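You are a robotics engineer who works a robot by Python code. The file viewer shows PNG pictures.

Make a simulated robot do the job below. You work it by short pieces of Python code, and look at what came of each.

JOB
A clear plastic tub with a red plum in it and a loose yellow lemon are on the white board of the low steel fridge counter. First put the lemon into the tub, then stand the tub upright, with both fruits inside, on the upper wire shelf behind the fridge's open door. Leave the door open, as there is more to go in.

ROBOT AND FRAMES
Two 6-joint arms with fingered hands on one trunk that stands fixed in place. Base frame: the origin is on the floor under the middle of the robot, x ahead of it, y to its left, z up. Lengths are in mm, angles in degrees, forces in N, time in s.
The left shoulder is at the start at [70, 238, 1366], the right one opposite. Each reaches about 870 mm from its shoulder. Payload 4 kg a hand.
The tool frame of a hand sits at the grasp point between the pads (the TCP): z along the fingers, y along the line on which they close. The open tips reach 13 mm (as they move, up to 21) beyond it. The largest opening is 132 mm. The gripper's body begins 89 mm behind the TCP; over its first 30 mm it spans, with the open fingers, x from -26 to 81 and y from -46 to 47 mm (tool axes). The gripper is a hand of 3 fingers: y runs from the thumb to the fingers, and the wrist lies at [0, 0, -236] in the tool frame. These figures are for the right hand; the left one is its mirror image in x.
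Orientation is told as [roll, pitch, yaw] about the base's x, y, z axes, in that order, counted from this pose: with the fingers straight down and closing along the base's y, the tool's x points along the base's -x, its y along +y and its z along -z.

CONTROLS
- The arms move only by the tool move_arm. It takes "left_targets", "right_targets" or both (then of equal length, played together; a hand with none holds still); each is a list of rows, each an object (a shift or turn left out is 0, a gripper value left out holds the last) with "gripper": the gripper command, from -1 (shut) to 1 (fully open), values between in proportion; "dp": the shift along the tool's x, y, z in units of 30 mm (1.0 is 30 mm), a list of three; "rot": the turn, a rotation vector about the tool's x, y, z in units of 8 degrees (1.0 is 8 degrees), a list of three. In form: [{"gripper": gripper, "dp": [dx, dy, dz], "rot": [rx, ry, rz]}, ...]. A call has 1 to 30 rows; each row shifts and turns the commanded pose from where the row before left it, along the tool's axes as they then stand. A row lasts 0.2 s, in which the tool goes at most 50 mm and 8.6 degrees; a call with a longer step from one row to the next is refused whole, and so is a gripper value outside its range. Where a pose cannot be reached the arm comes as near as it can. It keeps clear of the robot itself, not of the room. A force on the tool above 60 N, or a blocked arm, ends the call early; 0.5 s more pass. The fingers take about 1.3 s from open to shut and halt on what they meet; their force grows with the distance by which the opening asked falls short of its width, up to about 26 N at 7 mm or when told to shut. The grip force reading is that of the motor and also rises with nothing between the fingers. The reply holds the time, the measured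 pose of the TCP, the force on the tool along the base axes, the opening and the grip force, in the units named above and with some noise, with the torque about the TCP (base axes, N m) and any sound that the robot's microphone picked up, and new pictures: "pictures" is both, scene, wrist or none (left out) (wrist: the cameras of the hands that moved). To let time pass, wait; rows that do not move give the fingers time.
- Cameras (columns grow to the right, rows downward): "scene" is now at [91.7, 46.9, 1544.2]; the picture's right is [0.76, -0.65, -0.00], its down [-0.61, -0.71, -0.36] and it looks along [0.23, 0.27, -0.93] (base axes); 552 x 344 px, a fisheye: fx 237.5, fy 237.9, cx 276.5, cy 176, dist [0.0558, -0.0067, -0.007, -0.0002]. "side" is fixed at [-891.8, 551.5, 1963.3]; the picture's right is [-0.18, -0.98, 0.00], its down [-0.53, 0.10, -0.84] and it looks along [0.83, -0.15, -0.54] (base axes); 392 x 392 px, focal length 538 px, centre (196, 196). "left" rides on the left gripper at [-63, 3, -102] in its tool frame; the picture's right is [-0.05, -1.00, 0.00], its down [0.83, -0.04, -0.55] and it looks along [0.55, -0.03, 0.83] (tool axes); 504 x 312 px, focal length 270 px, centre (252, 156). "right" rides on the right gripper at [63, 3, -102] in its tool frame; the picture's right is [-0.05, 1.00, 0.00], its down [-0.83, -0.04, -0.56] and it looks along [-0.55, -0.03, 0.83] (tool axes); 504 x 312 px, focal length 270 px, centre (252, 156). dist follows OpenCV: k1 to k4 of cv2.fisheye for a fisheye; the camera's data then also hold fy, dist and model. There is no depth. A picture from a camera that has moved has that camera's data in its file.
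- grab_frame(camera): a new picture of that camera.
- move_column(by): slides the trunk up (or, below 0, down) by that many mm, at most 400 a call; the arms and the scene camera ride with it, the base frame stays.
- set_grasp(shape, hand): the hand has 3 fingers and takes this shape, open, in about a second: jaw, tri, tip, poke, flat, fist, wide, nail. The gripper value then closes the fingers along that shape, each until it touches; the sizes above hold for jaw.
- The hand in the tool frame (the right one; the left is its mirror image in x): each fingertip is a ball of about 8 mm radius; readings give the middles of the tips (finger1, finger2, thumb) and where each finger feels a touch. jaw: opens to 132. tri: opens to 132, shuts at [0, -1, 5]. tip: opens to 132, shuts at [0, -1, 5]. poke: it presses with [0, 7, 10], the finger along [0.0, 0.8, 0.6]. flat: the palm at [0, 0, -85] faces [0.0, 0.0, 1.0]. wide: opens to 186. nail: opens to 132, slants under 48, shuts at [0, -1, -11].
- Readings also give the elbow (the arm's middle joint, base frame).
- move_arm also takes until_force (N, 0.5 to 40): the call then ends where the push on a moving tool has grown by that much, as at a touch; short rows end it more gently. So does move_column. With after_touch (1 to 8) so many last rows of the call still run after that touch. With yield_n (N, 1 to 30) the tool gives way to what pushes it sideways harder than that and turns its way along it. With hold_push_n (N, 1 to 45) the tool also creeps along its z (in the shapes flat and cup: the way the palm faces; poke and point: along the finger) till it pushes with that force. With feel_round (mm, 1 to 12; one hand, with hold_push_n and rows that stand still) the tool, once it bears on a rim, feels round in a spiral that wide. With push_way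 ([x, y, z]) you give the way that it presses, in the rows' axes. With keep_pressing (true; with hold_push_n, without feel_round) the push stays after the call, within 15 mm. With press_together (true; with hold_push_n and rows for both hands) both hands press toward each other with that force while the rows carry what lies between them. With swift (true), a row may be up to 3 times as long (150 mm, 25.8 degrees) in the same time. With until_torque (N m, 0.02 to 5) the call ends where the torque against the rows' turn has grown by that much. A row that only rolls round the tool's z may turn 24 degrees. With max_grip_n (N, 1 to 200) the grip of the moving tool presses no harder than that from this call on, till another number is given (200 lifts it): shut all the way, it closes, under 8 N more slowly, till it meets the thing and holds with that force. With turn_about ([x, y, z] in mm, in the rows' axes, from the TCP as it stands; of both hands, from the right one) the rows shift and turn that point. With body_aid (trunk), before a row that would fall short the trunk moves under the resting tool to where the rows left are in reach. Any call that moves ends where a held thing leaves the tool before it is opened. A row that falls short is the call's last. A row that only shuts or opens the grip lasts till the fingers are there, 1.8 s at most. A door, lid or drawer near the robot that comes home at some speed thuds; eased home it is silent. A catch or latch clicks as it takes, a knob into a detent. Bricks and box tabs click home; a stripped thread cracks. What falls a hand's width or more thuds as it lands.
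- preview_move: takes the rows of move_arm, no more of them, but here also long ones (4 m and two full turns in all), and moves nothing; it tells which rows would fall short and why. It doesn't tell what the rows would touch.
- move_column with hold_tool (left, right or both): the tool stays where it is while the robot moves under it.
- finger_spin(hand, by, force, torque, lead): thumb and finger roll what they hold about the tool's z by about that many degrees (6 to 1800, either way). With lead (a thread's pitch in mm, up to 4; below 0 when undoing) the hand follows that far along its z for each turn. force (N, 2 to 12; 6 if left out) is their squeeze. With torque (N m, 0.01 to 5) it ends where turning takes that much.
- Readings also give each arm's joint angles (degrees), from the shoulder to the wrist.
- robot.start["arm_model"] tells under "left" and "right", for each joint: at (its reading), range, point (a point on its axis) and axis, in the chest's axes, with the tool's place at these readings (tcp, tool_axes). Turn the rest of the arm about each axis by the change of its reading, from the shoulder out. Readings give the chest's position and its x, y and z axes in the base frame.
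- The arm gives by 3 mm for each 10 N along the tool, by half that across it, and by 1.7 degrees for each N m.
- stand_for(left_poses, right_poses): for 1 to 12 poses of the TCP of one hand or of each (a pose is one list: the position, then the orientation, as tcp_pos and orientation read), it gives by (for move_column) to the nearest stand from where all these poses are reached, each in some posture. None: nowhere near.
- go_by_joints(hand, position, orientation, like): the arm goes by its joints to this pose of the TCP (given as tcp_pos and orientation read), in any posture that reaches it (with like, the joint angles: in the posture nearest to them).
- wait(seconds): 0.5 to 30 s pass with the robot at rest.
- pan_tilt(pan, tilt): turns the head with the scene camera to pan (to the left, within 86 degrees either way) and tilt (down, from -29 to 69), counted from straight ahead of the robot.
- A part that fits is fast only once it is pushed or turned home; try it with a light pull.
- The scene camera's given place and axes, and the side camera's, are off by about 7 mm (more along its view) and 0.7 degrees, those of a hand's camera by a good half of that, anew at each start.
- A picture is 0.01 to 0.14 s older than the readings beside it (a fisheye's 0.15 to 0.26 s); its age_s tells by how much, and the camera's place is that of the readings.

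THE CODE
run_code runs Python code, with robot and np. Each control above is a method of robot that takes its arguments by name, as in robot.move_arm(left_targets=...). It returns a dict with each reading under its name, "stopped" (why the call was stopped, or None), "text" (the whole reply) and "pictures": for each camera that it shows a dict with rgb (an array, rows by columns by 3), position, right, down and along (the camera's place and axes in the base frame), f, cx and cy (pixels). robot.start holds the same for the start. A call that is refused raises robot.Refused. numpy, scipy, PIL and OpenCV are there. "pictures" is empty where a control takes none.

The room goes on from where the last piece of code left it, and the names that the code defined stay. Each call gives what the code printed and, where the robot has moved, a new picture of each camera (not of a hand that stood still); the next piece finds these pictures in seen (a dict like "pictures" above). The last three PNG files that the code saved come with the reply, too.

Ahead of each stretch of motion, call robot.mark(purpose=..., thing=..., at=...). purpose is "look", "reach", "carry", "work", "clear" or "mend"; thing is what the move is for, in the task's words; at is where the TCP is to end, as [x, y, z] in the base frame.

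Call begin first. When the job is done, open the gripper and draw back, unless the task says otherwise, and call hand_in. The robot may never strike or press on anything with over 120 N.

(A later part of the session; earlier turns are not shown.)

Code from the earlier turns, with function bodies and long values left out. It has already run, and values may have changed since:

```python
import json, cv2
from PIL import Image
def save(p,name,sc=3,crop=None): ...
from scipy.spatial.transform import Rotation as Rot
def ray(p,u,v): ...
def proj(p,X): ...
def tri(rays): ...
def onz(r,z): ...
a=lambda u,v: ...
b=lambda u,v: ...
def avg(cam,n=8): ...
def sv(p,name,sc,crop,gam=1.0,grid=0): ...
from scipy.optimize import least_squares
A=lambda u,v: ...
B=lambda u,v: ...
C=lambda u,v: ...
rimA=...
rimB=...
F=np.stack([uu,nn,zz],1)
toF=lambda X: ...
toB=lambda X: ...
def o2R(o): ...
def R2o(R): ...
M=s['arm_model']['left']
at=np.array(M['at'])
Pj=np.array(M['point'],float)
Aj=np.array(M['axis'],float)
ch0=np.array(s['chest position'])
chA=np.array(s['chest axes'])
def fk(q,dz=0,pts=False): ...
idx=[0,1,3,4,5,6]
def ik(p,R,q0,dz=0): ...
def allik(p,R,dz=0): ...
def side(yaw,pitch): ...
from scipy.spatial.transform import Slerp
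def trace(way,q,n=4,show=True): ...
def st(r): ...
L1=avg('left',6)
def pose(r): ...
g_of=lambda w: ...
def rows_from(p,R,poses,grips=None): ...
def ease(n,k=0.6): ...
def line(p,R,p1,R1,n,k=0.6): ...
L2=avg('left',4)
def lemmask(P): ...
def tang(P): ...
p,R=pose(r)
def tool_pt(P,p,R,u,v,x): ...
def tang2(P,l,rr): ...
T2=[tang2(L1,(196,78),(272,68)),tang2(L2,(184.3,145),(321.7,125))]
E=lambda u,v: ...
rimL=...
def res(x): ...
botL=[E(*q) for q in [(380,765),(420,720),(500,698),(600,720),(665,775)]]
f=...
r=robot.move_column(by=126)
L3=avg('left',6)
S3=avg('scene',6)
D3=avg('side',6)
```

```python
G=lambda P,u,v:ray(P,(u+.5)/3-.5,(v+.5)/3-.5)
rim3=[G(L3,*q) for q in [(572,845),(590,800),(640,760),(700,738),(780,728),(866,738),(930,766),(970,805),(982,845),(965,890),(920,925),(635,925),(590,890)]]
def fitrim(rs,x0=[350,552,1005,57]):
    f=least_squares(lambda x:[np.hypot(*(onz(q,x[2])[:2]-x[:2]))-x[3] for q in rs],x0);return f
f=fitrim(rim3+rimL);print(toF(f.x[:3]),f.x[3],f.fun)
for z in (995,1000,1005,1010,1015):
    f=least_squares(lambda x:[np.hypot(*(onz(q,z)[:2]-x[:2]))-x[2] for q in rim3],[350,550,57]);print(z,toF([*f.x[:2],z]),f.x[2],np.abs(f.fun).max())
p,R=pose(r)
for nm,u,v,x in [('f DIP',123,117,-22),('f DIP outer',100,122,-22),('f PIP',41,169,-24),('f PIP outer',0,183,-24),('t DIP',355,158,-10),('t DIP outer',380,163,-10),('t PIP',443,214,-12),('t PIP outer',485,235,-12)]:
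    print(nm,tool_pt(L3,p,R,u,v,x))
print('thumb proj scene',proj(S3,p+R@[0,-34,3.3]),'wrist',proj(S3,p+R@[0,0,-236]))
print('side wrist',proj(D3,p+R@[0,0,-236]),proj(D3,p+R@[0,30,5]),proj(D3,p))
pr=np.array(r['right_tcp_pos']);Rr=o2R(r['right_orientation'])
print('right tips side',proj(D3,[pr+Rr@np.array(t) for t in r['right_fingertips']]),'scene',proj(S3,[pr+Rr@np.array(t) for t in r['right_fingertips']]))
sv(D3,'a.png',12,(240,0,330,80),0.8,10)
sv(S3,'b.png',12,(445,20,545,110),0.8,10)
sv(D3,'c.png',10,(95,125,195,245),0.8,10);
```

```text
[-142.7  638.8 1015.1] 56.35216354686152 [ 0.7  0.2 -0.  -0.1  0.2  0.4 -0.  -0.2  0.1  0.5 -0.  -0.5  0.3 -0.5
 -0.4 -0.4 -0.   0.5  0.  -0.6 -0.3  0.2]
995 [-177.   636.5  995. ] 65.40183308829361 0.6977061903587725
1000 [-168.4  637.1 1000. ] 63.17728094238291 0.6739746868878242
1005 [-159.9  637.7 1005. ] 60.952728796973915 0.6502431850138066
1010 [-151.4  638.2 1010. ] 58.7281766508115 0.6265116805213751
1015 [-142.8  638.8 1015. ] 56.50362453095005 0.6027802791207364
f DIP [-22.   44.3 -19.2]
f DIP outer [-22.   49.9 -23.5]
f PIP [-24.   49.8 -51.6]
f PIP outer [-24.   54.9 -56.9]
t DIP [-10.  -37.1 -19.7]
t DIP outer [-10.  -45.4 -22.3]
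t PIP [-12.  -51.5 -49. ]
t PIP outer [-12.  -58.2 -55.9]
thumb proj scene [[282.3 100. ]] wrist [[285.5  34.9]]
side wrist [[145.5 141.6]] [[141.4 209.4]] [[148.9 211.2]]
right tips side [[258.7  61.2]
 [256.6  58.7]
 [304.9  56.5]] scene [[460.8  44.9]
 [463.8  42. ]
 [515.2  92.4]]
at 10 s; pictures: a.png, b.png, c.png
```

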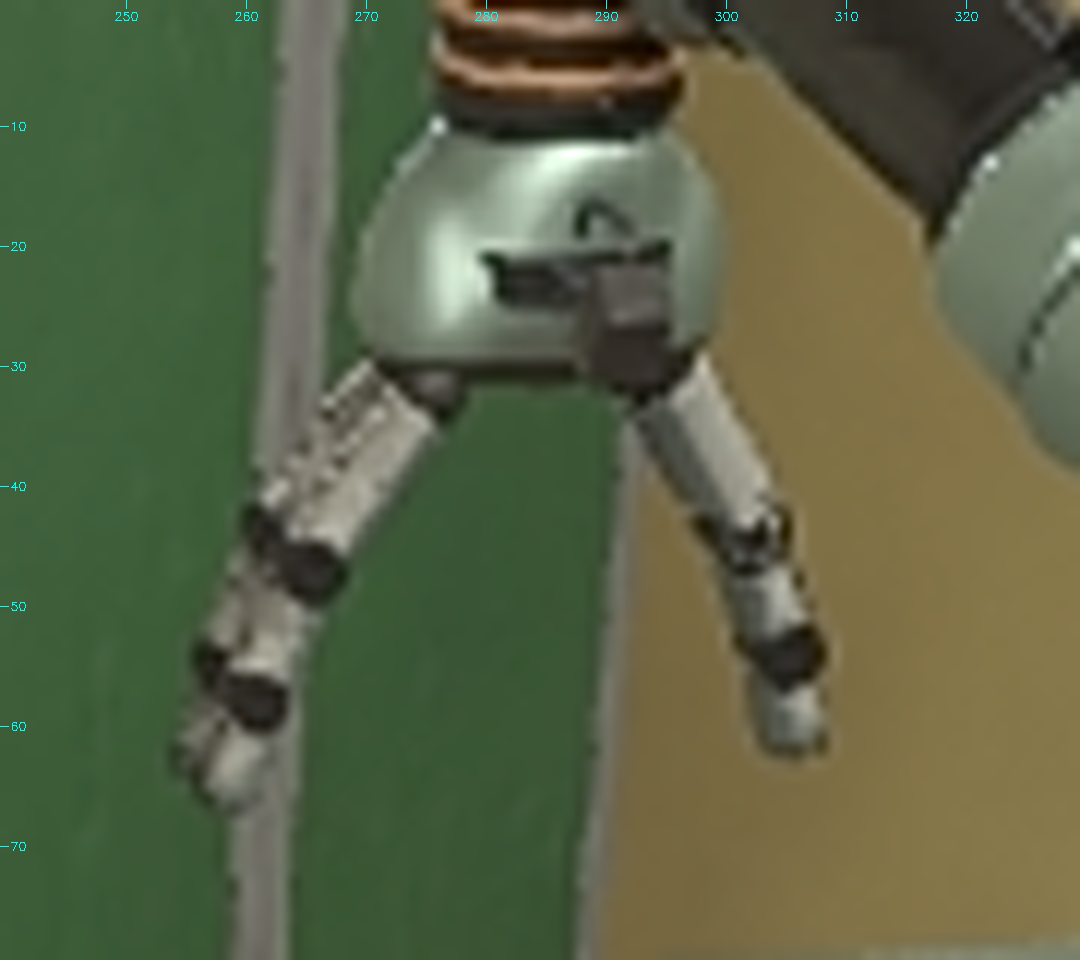

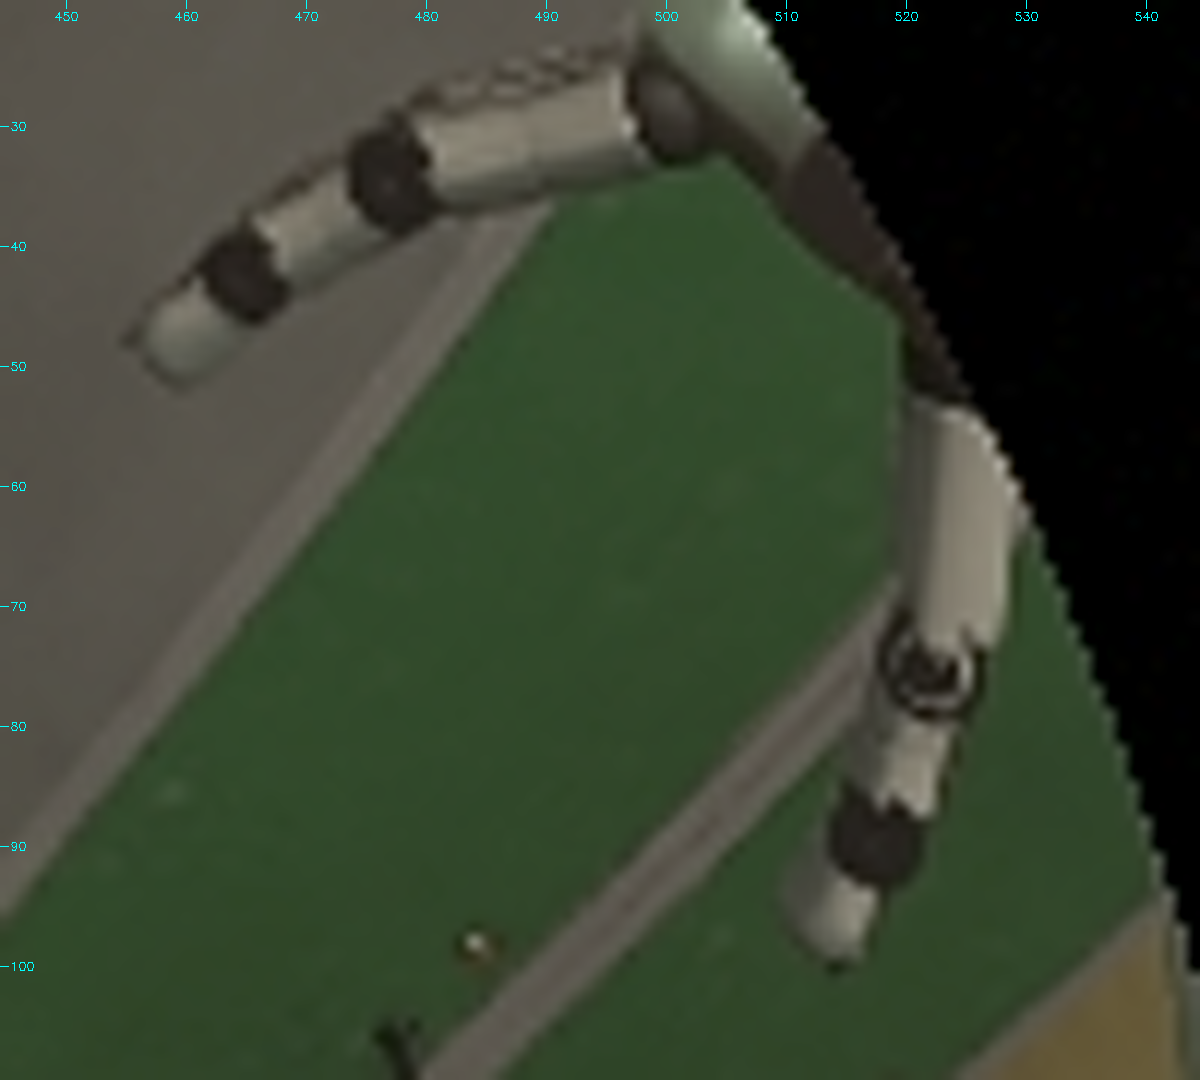

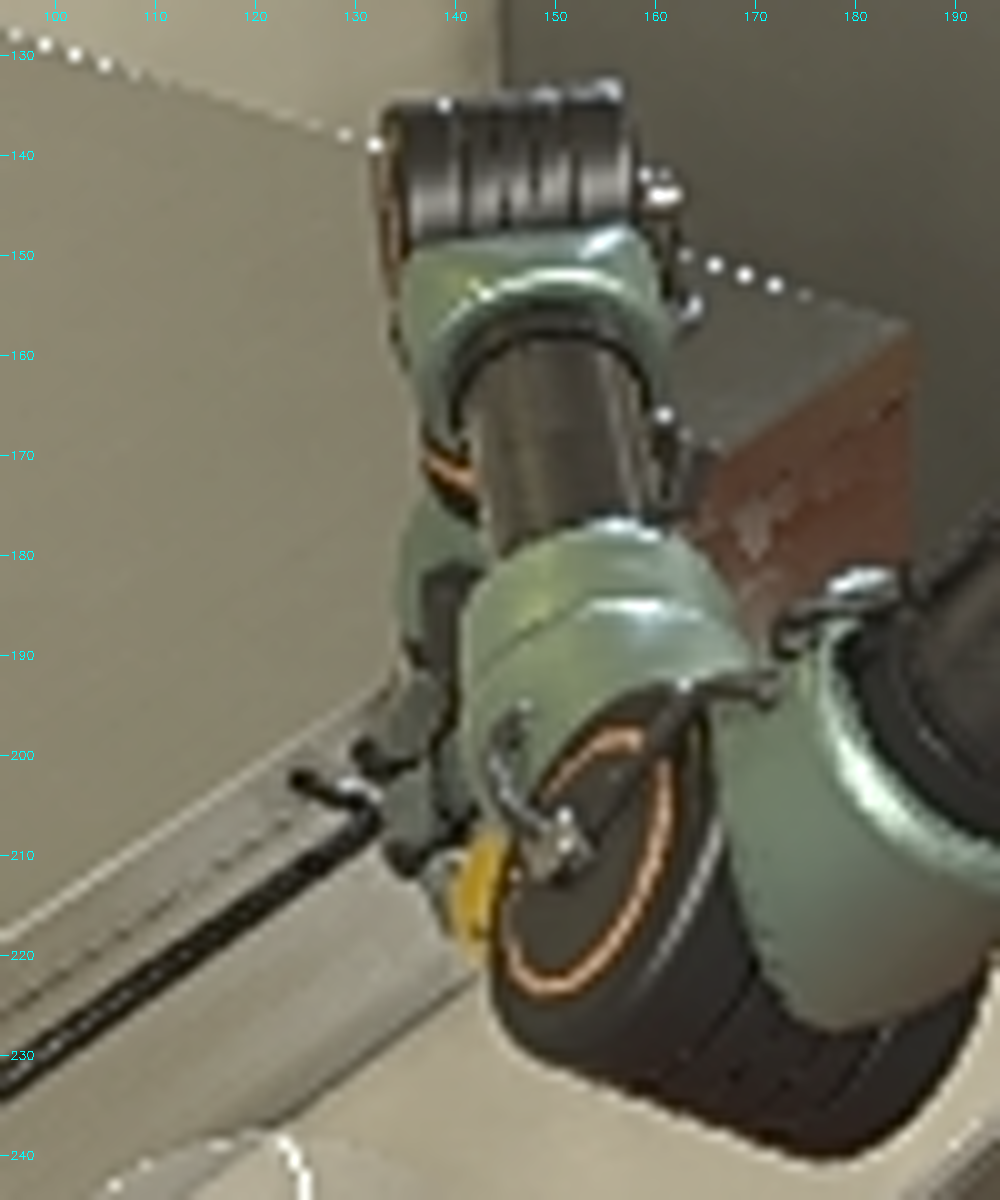

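```python
from scipy.interpolate import CubicSpline
def spline(p,R,ways,n,k=0.6):
    P=np.array([p]+[w[0] for w in ways]);Rs=Rot.from_matrix([R]+[w[1] for w in ways])
    d=[np.hypot(np.linalg.norm(P[i+1]-P[i]),200*(Rs[i].inv()*Rs[i+1]).magnitude()) for i in range(len(P)-1)]
    u=np.r_[0,np.cumsum(d)];u/=u[-1]
    cs=CubicSpline(u,P,bc_type='natural');sl=Slerp(u,Rs)
    return [(cs(min(t,1)),sl(min(t,1)).as_matrix()) for t in ease(n,k)]
def follow(ps,q,dz,every=1):
    q=np.array(q,float)
    for i,(pp,RR) in enumerate(ps):
        q,e=ik(pp-[4,3,0],RR,q,dz)
        if i%every==0 or i==len(ps)-1: print(i,toF(pp),np.round(q[idx]),'err %.1f'%e,'elbow',toF(fk(q,dz,True)[3]))
    return q
tubF=np.array([-144.,638.6,1013]);tubB=toB(tubF)
Rt=side(-35,100)
off=Rt@[4,-3,0];off[2]=0
pin=tubB+off+[0,0,-10]
pov=pin+[0,0,50]
p,R=pose(r)
ps=spline(p,R,[(toB([-50,646,1064]),side(-42,95)),(toB([-115,640,1064]),side(-37,99)),(pov,Rt)],9)
follow(ps,r['left_joint angles'],125)
rows=rows_from(p,R,ps)
print(robot.preview_move(left_targets=rows)['text'])
```

```text
0 [   0.5  650.  1045.4] [  11.   37.   90. -144.  102. -136.] err 0.0 elbow [-203.2  407.8 1246. ]
1 [ -14.5  648.8 1052. ] [   9.   40.   91. -142.  102. -134.] err 0.0 elbow [-216.9  410.2 1253. ]
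2 [ -33.5  647.3 1059.3] [   7.   43.   93. -139.  103. -131.] err 0.0 elbow [-234.4  413.  1263.3]
3 [ -55.3  645.6 1065.1] [   5.   47.   95. -135.  102. -129.] err 0.0 elbow [-254.6  415.7 1277.2]
4 [ -78.7  643.8 1067.7] [   1.   52.   96. -132.  100. -126.] err 0.0 elbow [-275.9  418.  1294.5]
5 [-101.5  641.6 1066.6] [  -3.   57.   96. -128.   98. -123.] err 0.0 elbow [-294.8  419.2 1312.6]
6 [-121.5  639.1 1062.2] [  -7.   60.   97. -125.   94. -121.] err 0.0 elbow [-310.2  419.8 1329.8]
7 [-137.2  636.6 1056.9] [ -11.   64.   96. -122.   91. -119.] err 0.0 elbow [-321.8  420.4 1345.5]
8 [-147.3  634.9 1053. ] [ -13.   66.   96. -120.   88. -119.] err 0.0 elbow [-328.3  421.  1355.9]
every row is in reach
left fingertips at the last pose, as now bent (base frame): [[373.0, 570.0, 1045.0], [353.0, 582.0, 1049.0], [327.0, 524.0, 1048.0]]
at 10 s; pictures: scene, side
```

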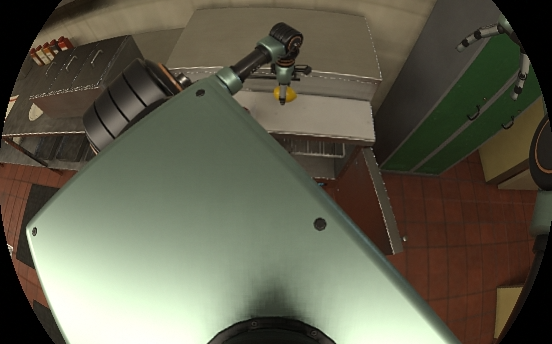

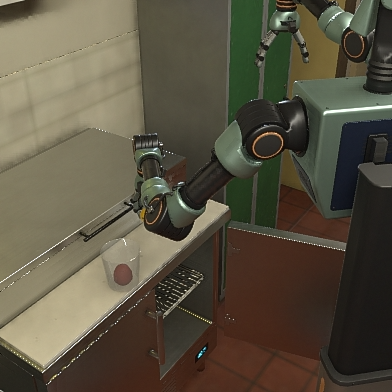

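```python
robot.mark(purpose='carry',thing='lemon',at=[float(x) for x in pin])
r=robot.move_arm(left_targets=rows);st(r);print(r.get('left_touch'))
L4=avg('left',6);D4=avg('side',6)
def circ(c,rad,n=72): return np.array([c+[rad*np.cos(t),rad*np.sin(t),0] for t in np.linspace(0,2*np.pi,n)])
def overlay(P,name,sc,crop,curves,gam=0.9):
    im=sv(P,name,sc,crop,gam,20)
    for cv_ in curves:
        for u,v in proj(P,cv_):
            if np.isfinite(u) and abs(u)<1e4 and abs(v)<1e4: cv2.circle(im,(int((u-crop[0]+.5)*sc),int((v-crop[1]+.5)*sc)),2,(0,0,255),-1)
    Image.fromarray(im).save(name)
overlay(L4,'a.png',3,(0,0,504,312),[circ(tubB,56.5),circ(tubB-[0,0,123],45)])
sv(D4,'b.png',10,(70,190,170,300),0.8,10);
```

```text
t 12.6 stop None tcp [345.5, 551.4, 1052.6] F [-148.9  633.4 1052.6] o [-0.3, 10.0, -35.0] f [0.3, -0.4, -2.0] tq [-0.02, -0.05, 0.0] w 46.3 gf 10.1
  q [-13.6, 66.1, 0.0, 96.5, -119.8, 87.8, -118.3] chest [3.6, 3.4, 1493.2] tips [[-12.4, 30.4, 4.6], [12.3, 28.4, 5.8], [0.1, -34.0, 3.3]]
[[-9.5, 24.8, 5.1], [10.7, 22.0, 2.8], [0.0, -28.0, 0.5]]
at 13 s; pictures: scene, left, side, a.png, b.png
```

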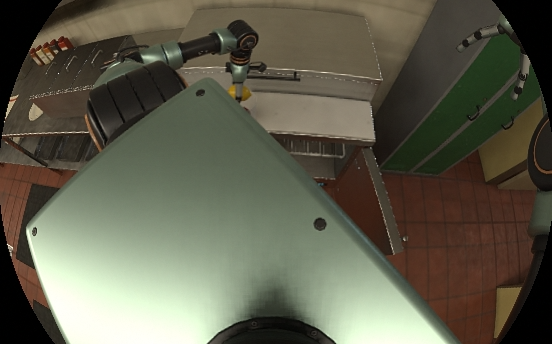

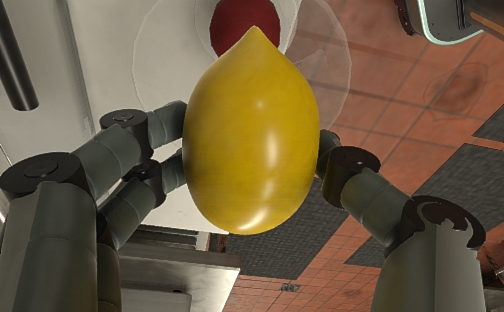

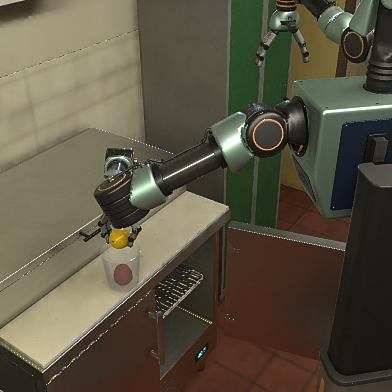

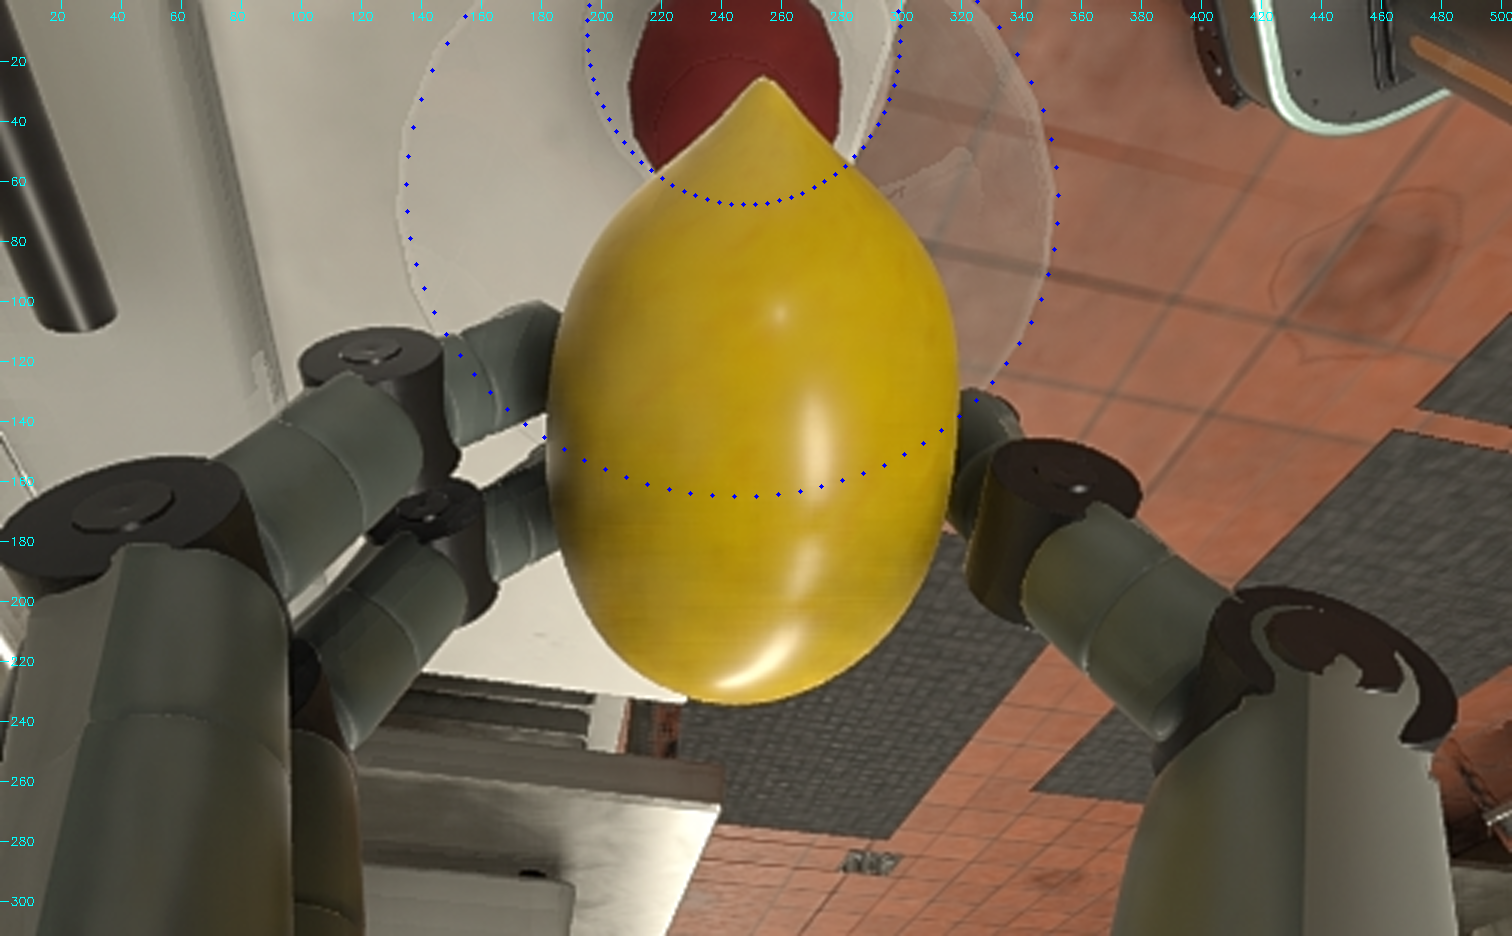

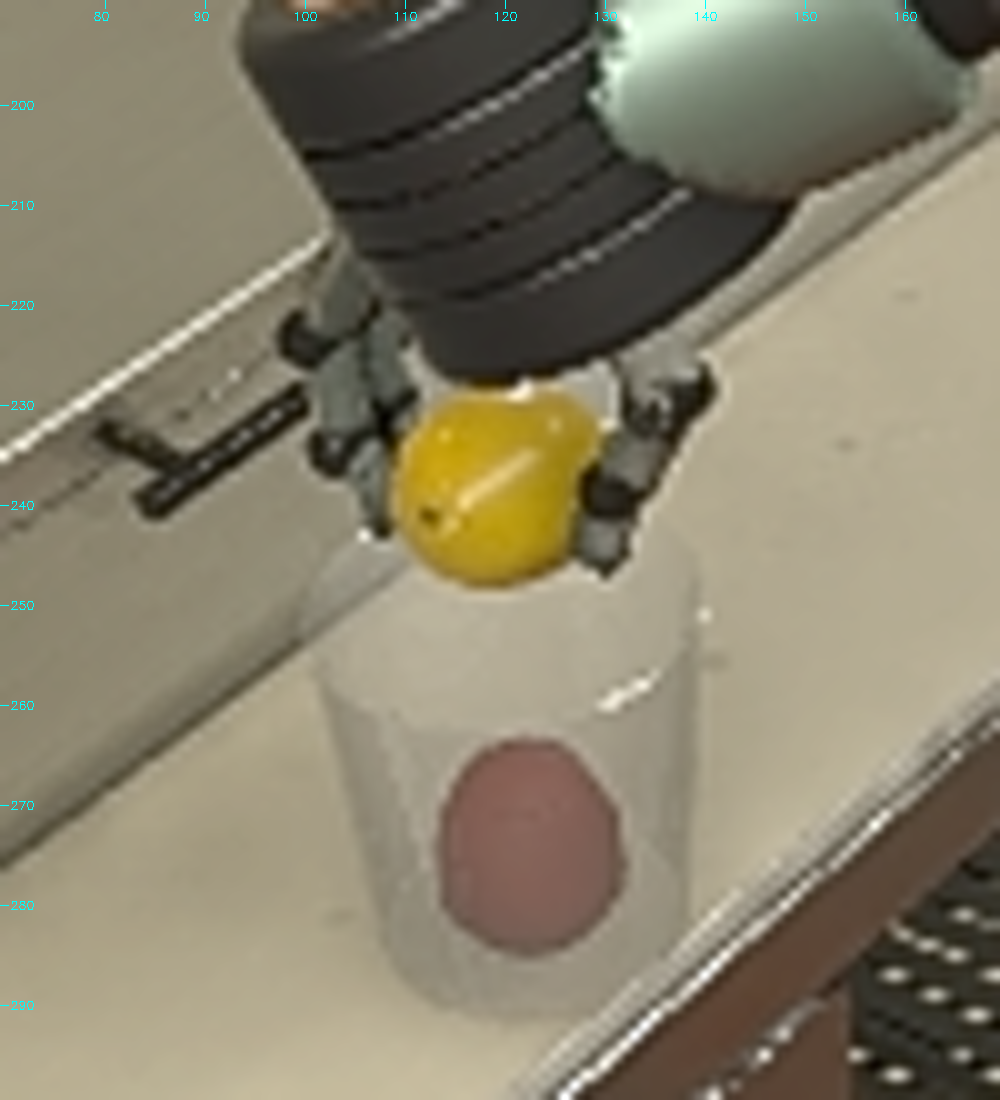

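```python
tubF=np.array([-144.,639.3,1013]);tubB=toB(tubF)
off=Rt@[4,-3.5,0];off[2]=0
pin=tubB+off+[0,0,-9]
p,R=pose(r)
rows=rows_from(p,R,line(p,R,pin,Rt,5,0.8))
r=robot.move_arm(left_targets=rows,pictures='wrist');st(r);print(r.get('left_touch'))
L5=r['pictures']['left'];D5=avg('side',4)
overlay(L5,'a.png',3,(0,0,504,312),[circ(tubB,56.5),circ(tubB-[0,0,123],45)])
sv(D5,'b.png',10,(70,190,170,300),0.8,10);
```

```text
t 13.9 stop None tcp [347.9, 551.9, 1005.2] F [-147.6  635.5 1005.2] o [0.0, 9.9, -34.9] f [-0.5, 0.2, -0.6] tq [0.02, 0.01, -0.01] w 46.1 gf 10.3
  q [-9.4, 55.5, 0.0, 90.0, -130.2, 88.6, -124.4] chest [3.9, 3.3, 1493.2] tips [[-12.4, 30.4, 4.6], [12.3, 28.4, 5.8], [0.1, -34.0, 3.3]]
[[-10.0, 24.8, 5.0], [10.2, 21.6, 2.5], [0.9, -28.8, 1.5]]
at 14 s; pictures: scene, left, side, a.png, b.png
```

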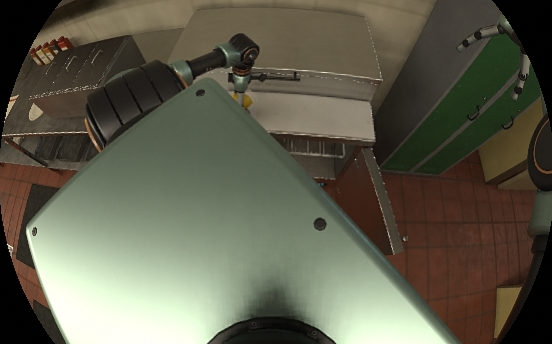

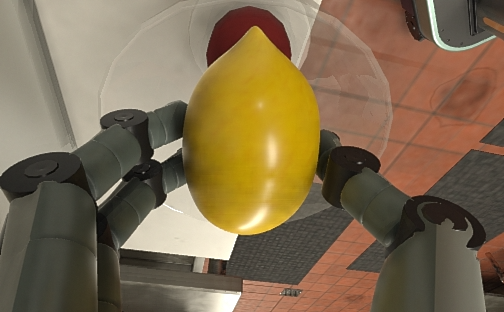

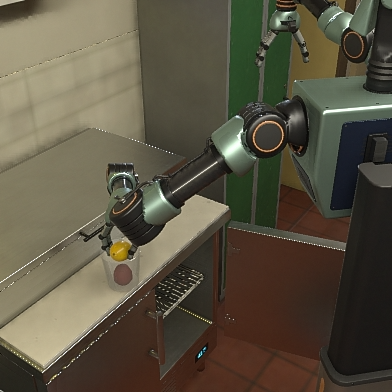

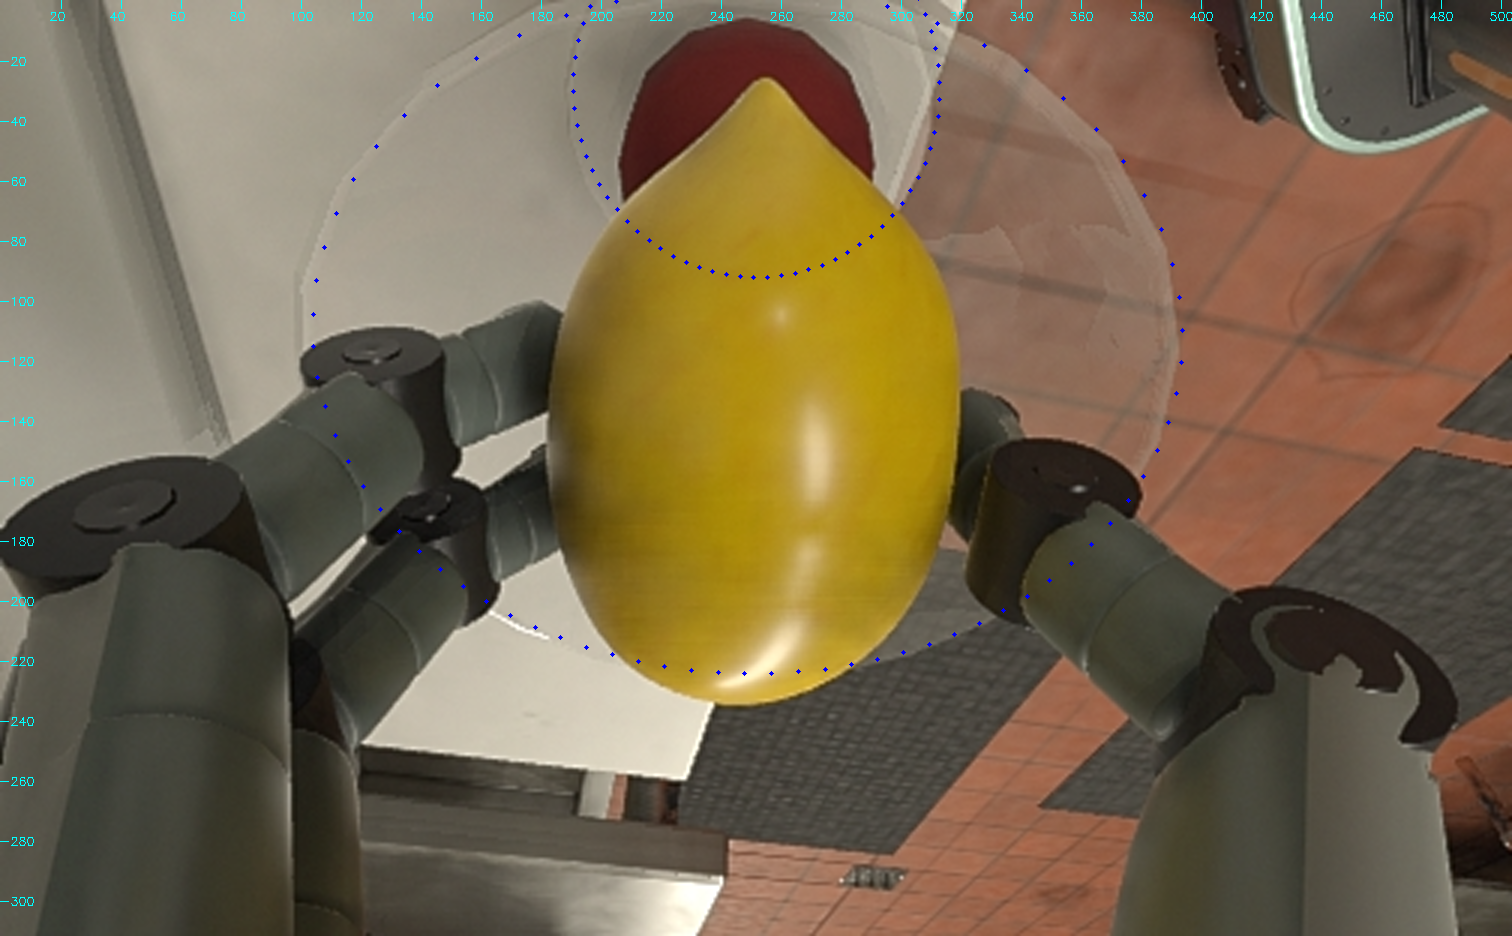

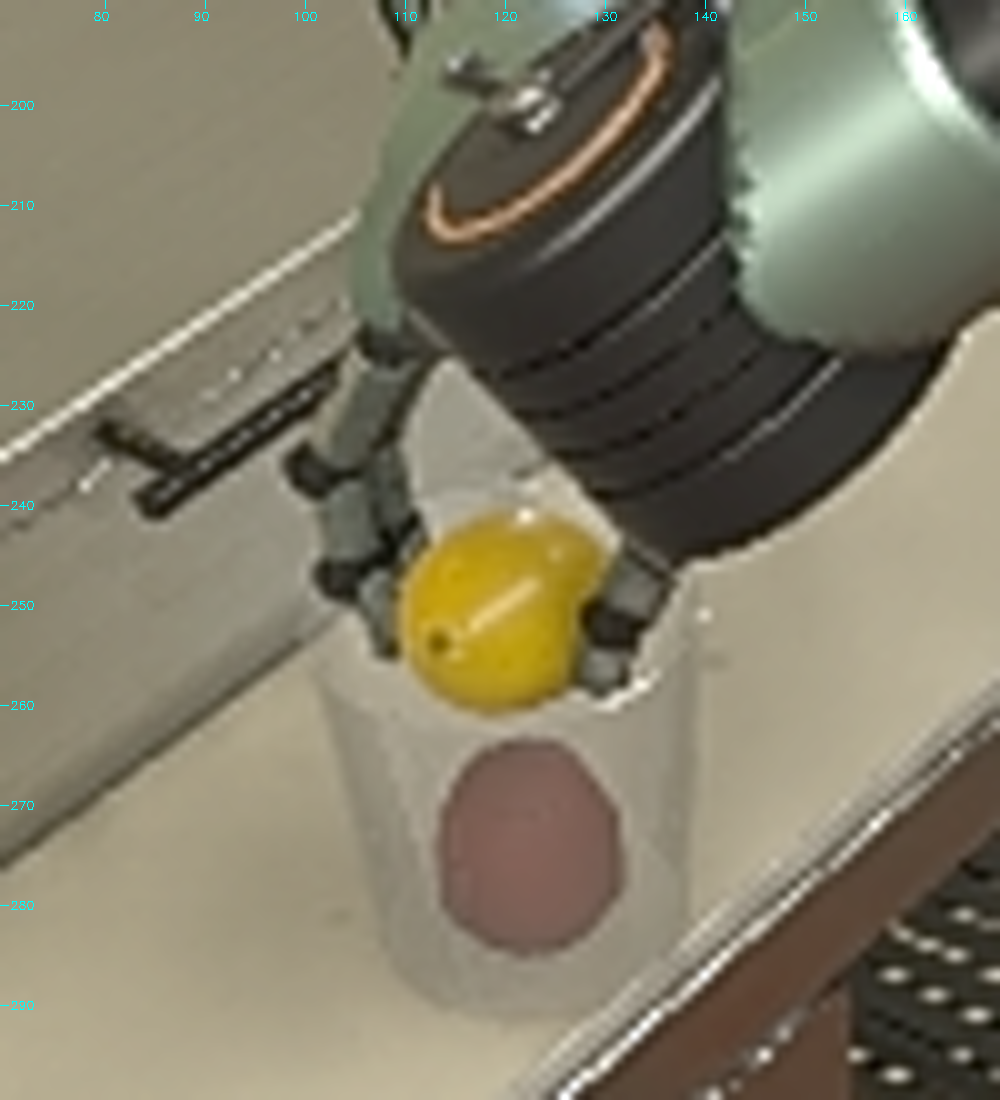

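```python
robot.mark(purpose='clear',thing='lemon',at=[float(x) for x in pin])
r=robot.move_arm(left_targets=[{'gripper':g_of(62)},{}],pictures='wrist');st(r);print(r.get('left_touch'));print([l for l in r['text'].split('\n') if 'sound' in l or 'hear' in l])
L6=avg('left',3);D6=avg('side',4)
overlay(L6,'a.png',3,(0,0,504,312),[circ(tubB,56.5),circ(tubB-[0,0,123],45)])
sv(D6,'b.png',10,(70,190,170,300),0.8,10);
```

```text
t 15.6 stop None tcp [350.0, 552.5, 1008.0] F [-146.5  637.4 1008. ] o [0.3, 9.7, -35.0] f [0.8, -0.4, 4.1] tq [-0.01, -0.03, -0.01] w 60.5 gf 0.0
  q [-9.2, 55.5, 0.0, 90.0, -130.3, 88.6, -124.4] chest [5.1, 1.7, 1493.4] tips [[-12.3, 37.4, 5.3], [12.3, 38.5, 5.0], [-0.8, -39.9, 4.9]]
[[-13.1, 53.0, -4.9], [13.6, 50.8, -0.5], [1.6, -50.6, -3.0]]
[]
at 16 s; pictures: scene, left, side, a.png, b.png
```

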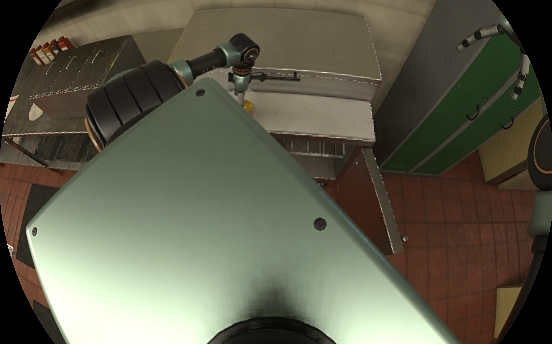

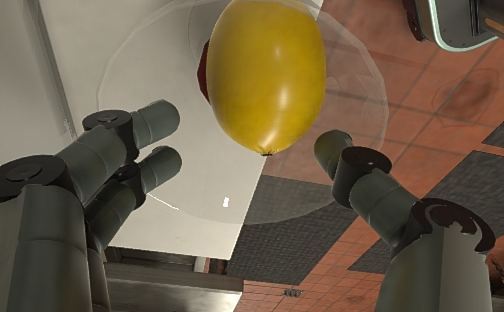

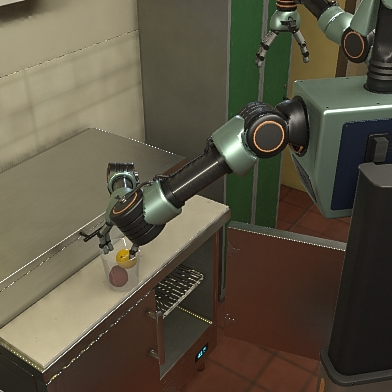

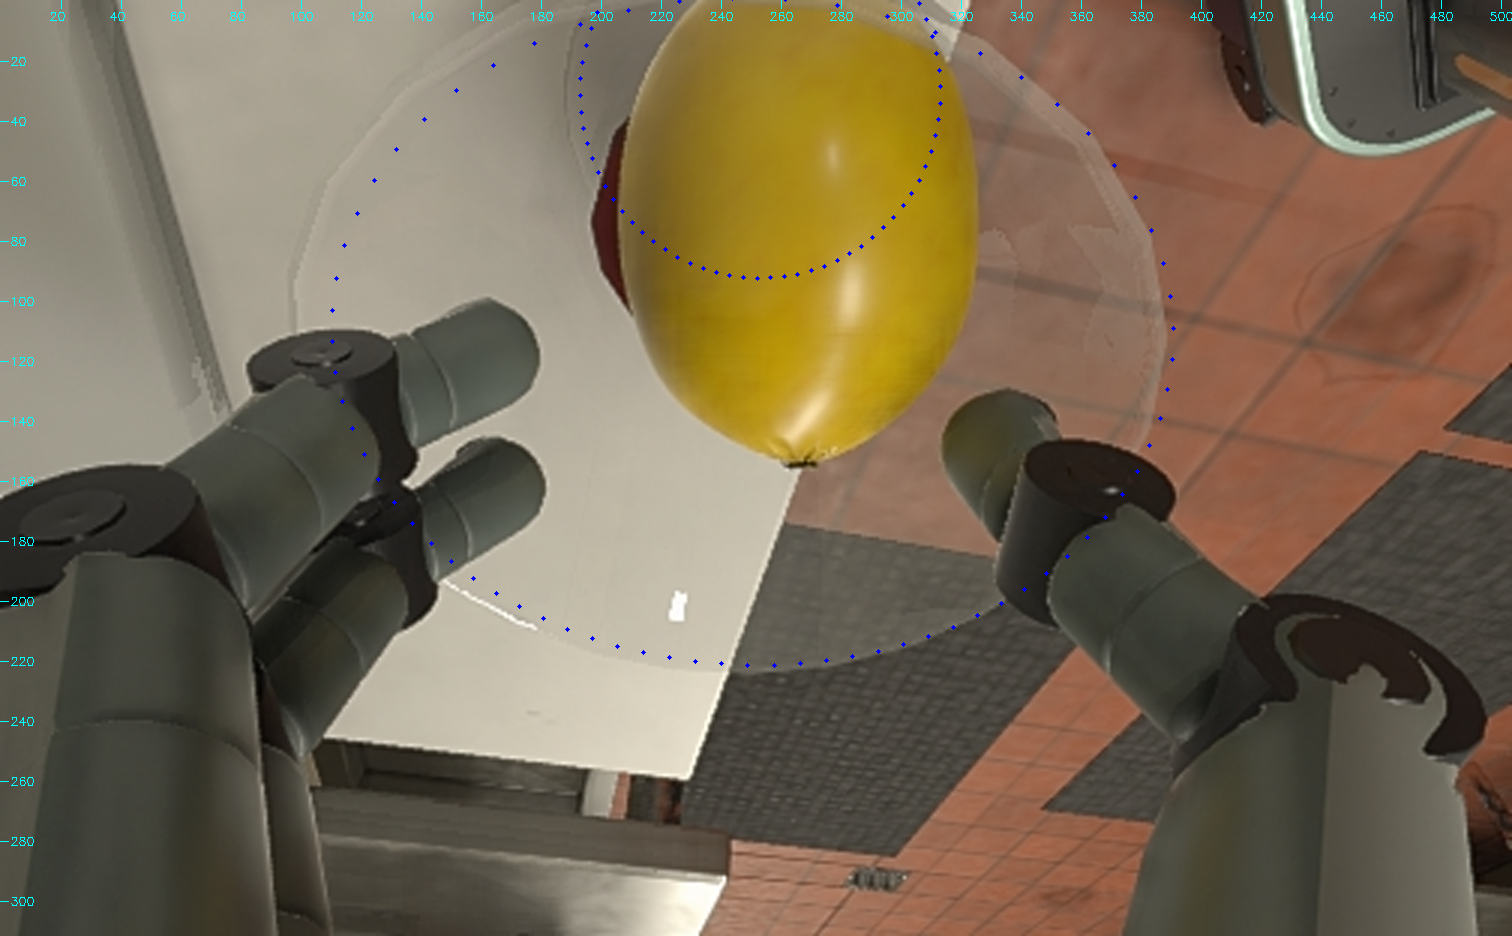

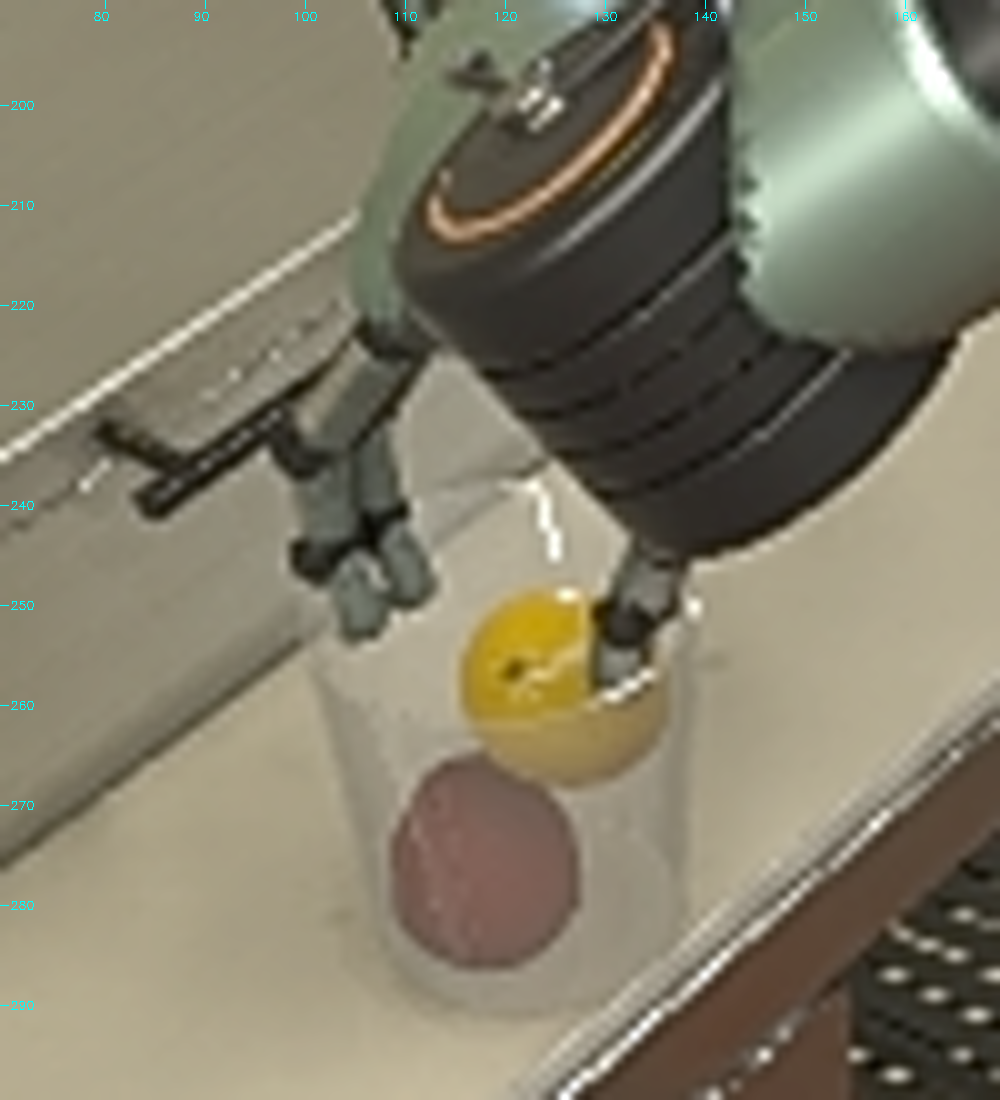

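```python
from scipy.optimize import minimize
tubF=np.array([-144.,640.5,1013]);tubB=toB(tubF)
OFF=np.array([4,3,0.])
# fast fk
def rotm(a,t):
    K=np.array([[0,-a[2],a[1]],[a[2],0,-a[0]],[-a[1],a[0],0]]);return np.eye(3)+np.sin(t)*K+(1-np.cos(t))*K@K
An=Aj/np.maximum(np.linalg.norm(Aj,axis=1,keepdims=True),1e-9);tcp0=np.array(M['tcp']);ta0=np.array(M['tool_axes']).T
def fk(q,dz=0,pts=False):
    R=np.eye(3);t=np.zeros(3);P=[]
    for i in range(7):
        P.append(R@Pj[i]+t)
        if i==2: continue
        Ri=rotm(An[i],np.radians(q[i]-at[i]));t=R@(Pj[i]-Ri@Pj[i])+t;R=R@Ri
    p=R@tcp0+t;off=ch0+[0,0,dz]
    if pts: return np.array([chA.T@x+off for x in P+[p]])
    return chA.T@p+off,Rot.from_matrix(chA.T@R@ta0).as_matrix()
print(fk(r['left_joint angles'],127)[0],r['left_tcp_pos'])
HS=np.array([[12,74,5,9],[-12,74,5,9],[12,73,-20,11],[-12,73,-20,11],[12,62,-50,13],[-12,62,-50,13],[0,-75,4,9],[0,-73,-20,11],[0,-62,-50,13],[0,25,-110,30],[0,-25,-110,30],[-63,3,-102,25],[0,0,-236,50]],float)
def clear(p,R):
    X=p+HS[:,:3]@R.T
    rad=np.hypot(*(X[:,:2]-tubB[:2]).T)-57;h=X[:,2]-1013
    d=np.where((rad>0)&(h>0),np.hypot(rad,h),np.maximum(rad,h))-HS[:,3]
    XF=X@F;dn=590-XF[:,1];dh=X[:,2]-890
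    b_=np.where((dn>0)&(dh>0),np.hypot(dn,dh),np.maximum(dn,dh))-HS[:,3]
    return d.min(),b_.min()
gz=972
for yaw in (35,45,52):
    Rg=side(yaw,12);pgr=np.r_[tubB[:2],gz]
    ppre2=pgr-Rg[:,2]*105
    qs,e=ik(ppre2-OFF,Rg,[-50,25,0,92,-109,-45,-130],127)
    qg,e2=ik(pgr-OFF,Rg,qs,127)
    qo,_=ik(pin+[0,0,42]-OFF,Rt,r['left_joint angles'],127)
    def path(x):
        qv=np.zeros(7);qv[idx]=x
        return [qo+(qv-qo)*t for t in np.linspace(0,1,7)]+[qv+(qs-qv)*t for t in np.linspace(0,1,13)[1:]]
    def cost(x):
        Q=path(x);PR=[fk(q,127) for q in Q];P=np.array([a_[0]+OFF for a_ in PR])
        c=np.linalg.norm(np.diff(P,axis=0),axis=1).sum()+1.0*np.linalg.norm(np.diff(Q,axis=0),axis=1).sum()
        for i,(pp,(_,RR)) in enumerate(zip(P,PR)):
            d,b_=clear(pp,RR);c+=0.5*max(0,min(26,18+3*i)-d)**2+0.5*max(0,35-b_)**2
        c+=0.5*max(0,P[-1,2]-35-P[6:,2].min())**2+2*max(0,25-x[4])**2+max(0,x[1]-68)**2
        return c
    f=minimize(cost,((qo+qs)/2)[idx]+[0,0,15,0,15,0],method='Powell',options={'maxfev':2500,'xtol':1e-2,'ftol':1e-4})
    print(yaw,'cost',f.fun,'via',f.x,'pre',qs[idx],e,'grasp',qg[idx])
    for q in path(f.x)[::2]:
        pp,RR=fk(q,127);print('   ',toF(pp+OFF),np.round(toF(RR[:,2])*100),np.round(clear(pp+OFF,RR)))
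```

```text
[ 346.5  549.8 1008.6] [350.0, 552.5, 1008.0]
35 cost 1513.2899979028525 via [ -20.6   42.5  156.  -169.   117.5 -163.1] pre [ -49.5   22.9   97.1 -100.7  -45.5 -130. ] 1.4126778649680585e-08 grasp [ -34.1   28.    83.9  -95.9  -39.  -129.6]
    [-147.2  635.2 1046. ] [-17.  -3. -98.] [ 20. 140.]
    [ -95.2  576.6 1065.8] [-22.  12. -97.] [ 45. 162.]
    [ -54.5  526.4 1117.8] [-16.  32. -93.] [132. 221.]
    [ -39.1  478.6 1194.2] [ -5.  51. -86.] [206. 309.]
    [  39.3  459.6 1126.4] [ 27.  32. -91.] [203. 254.]
    [  99.2  437.3 1087.3] [ 57.  16. -81.] [249. 235.]
    [ 125.8  444.  1071. ] [ 78.  18. -60.] [221. 206.]
    [  98.2  485.9 1054.7] [ 82.  41. -39.] [155. 165.]
    [   0.1  533.4 1024.5] [ 61.  74. -27.] [ 39. 118.]
    [-161.3  539.3  993.8] [ 16.  96. -21.] [55. 89.]
45 cost 1089.9330539944503 via [ -56.9   54.9  140.7 -202.9   38.7 -120.4] pre [ -44.3   14.7   99.   -93.4  -49.  -143. ] 2.7278489307334163e-11 grasp [ -30.7   23.4   85.3  -85.5  -44.9 -141.8]
    [-147.2  635.2 1046. ] [-17.  -3. -98.] [ 20. 140.]
    [-122.6  626.1 1016.3] [-12.  36. -93.] [17. 94.]
    [ -50.3  570.8 1036.7] [ 20.  57. -80.] [ 64. 110.]
    [  31.7  465.9 1108.3] [ 60.  53. -60.] [174. 203.]
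    [  43.2  439.4 1070. ] [ 69.  37. -62.] [212. 216.]
    [  58.6  434.4 1062.8] [ 80.  33. -51.] [197. 223.]
    [  58.9  460.  1070.7] [ 83.  44. -33.] [163. 208.]
    [  25.5  505.5 1071.5] [ 72.  67. -17.] [102. 186.]
    [ -46.8  542.5 1047.3] [ 42.  90. -13.] [ 24. 145.]
    [-143.5  537.8  993.8] [ -1.  98. -21.] [55. 95.]
52 cost 1086.0156351973221 via [ -47.    69.5  129.9 -182.7   47.8 -305.4] pre [ -39.9    9.5   99.   -90.2  -52.9 -150. ] 3.4649518768476305e-10 grasp [ -27.7   20.3   85.2  -80.7  -50.  -147.9]
    [-147.2  635.2 1046. ] [-17.  -3. -98.] [ 20. 140.]
    [-140.5  653.  1037.7] [-18.  32. -93.] [ 18. 126.]
    [ -88.4  635.4 1048.4] [  3.  56. -83.] [ 35. 107.]
    [ -11.8  563.9 1072.7] [ 37.  57. -73.] [ 51. 133.]
    [  15.9  518.3 1037.3] [ 54.  37. -75.] [ 93. 154.]
    [  50.2  498.6 1039.9] [ 74.  32. -60.] [104. 133.]
    [  62.7  514.4 1061.1] [ 82.  46. -35.] [115. 112.]
    [  32.1  549.9 1072.2] [ 68.  71. -15.] [124. 113.]
    [ -40.8  570.1 1050.7] [ 34.  94. -10.] [ 63. 113.]
    [-130.9  538.6  993.8] [-12.  97. -21.] [55. 99.]
at 16 s; pictures: none, as the robot has not moved
```

```python
best={}
for yaw,back in ((38,115),(48,110)):
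    Rg=side(yaw,12);pgr=np.r_[tubB[:2],gz]
    ppre2=pgr-Rg[:,2]*back
    qs,e=ik(ppre2-OFF,Rg,[-50,25,0,92,-109,-45,-130],127)
    qo,_=ik(pin+[0,0,42]-OFF,Rt,r['left_joint angles'],127)
    def path(x):
        qv=np.zeros(7);qv[idx]=x
        return [qo+(qv-qo)*t for t in np.linspace(0,1,7)]+[qv+(qs-qv)*t for t in np.linspace(0,1,13)[1:]]
    def cost(x):
        Q=path(x);PR=[fk(q,127) for q in Q];P=np.array([a_[0]+OFF for a_ in PR])
        c=np.linalg.norm(np.diff(P,axis=0),axis=1).sum()+2.0*np.linalg.norm(np.diff(Q,axis=0),axis=1).sum()
        for i,(pp,(_,RR)) in enumerate(zip(P,PR)):
            d,b_=clear(pp,RR);c+=0.3*max(0,min(28,19+3*i)-d)**2+0.3*max(0,35-b_)**2
        c+=0.3*max(0,P[-1,2]-35-P[6:,2].min())**2
        return c
    bnd=[(-60,10),(15,68),(80,125),(-160,-70),(22,100),(-160,-80)]
    fs=[minimize(cost,x0,method='L-BFGS-B',bounds=bnd,options={'maxfun':700,'eps':0.05}) for x0 in ([-30,50,105,-125,30,-125],[-15,45,105,-135,70,-125])]
    f=min(fs,key=lambda f:f.fun);best[yaw]=(f.x,qs,ppre2,Rg,qo)
    print(yaw,'cost',[x.fun for x in fs],'via',f.x,'pre',qs[idx],e)
    for q in path(f.x)[::2]:
        pp,RR=fk(q,127);print('   ',toF(pp+OFF),np.round(toF(RR[:,2])*100),np.round(clear(pp+OFF,RR)))
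```

```text
38 cost [np.float64(1177.481627823571), np.float64(1160.152135752809)] via [ -43.5   60.3  125.  -153.    22.  -160. ] pre [ -49.4   19.6   98.9  -99.3  -46.7 -133.9] 5.763625754521543e-13
    [-147.2  635.2 1046. ] [-17.  -3. -98.] [ 20. 140.]
    [ -89.2  630.3 1016.5] [  4.  22. -97.] [ 21. 101.]
    [ -13.2  586.2 1021.3] [ 36.  33. -87.] [68. 96.]
    [  60.3  501.3 1065.6] [ 70.  26. -67.] [148. 149.]
    [  65.7  497.4 1062.7] [ 79.  28. -55.] [155. 163.]
    [  58.7  507.5 1063.3] [ 83.  38. -41.] [147. 170.]
    [  33.4  526.1 1060.4] [ 79.  54. -29.] [110. 166.]
    [ -12.9  543.7 1048.8] [ 65.  73. -21.] [ 52. 153.]
    [ -78.5  548.3 1026.6] [ 42.  89. -19.] [  4. 127.]
    [-157.1  528.8  995.9] [ 11.  97. -21.] [63. 97.]
48 cost [np.float64(1085.9412690687934), np.float64(1078.9794199301673)] via [ -39.9   56.   121.2 -153.1   22.  -160. ] pre [ -43.    11.8   99.6  -92.5  -50.6 -146.1] 9.52608023698779e-11
    [-147.2  635.2 1046. ] [-17.  -3. -98.] [ 20. 140.]
    [ -86.5  633.8 1013.2] [  5.  22. -97.] [21. 97.]
    [ -11.6  599.8 1016.9] [ 37.  35. -86.] [62. 86.]
    [  60.1  531.4 1060. ] [ 69.  33. -64.] [130. 127.]
    [  74.   523.1 1064.4] [ 79.  35. -50.] [145. 144.]
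    [  72.   531.7 1073.1] [ 82.  46. -33.] [145. 157.]
    [  47.9  550.1 1075.8] [ 75.  63. -20.] [117. 159.]
    [   0.7  565.8 1064.5] [ 56.  82. -12.] [ 65. 152.]
    [ -64.6  564.2 1036.5] [ 28.  95. -13.] [ 13. 133.]
    [-137.8  533.1  994.9] [ -6.  98. -21.] [ 59. 100.]
at 16 s; pictures: none, as the robot has not moved
```

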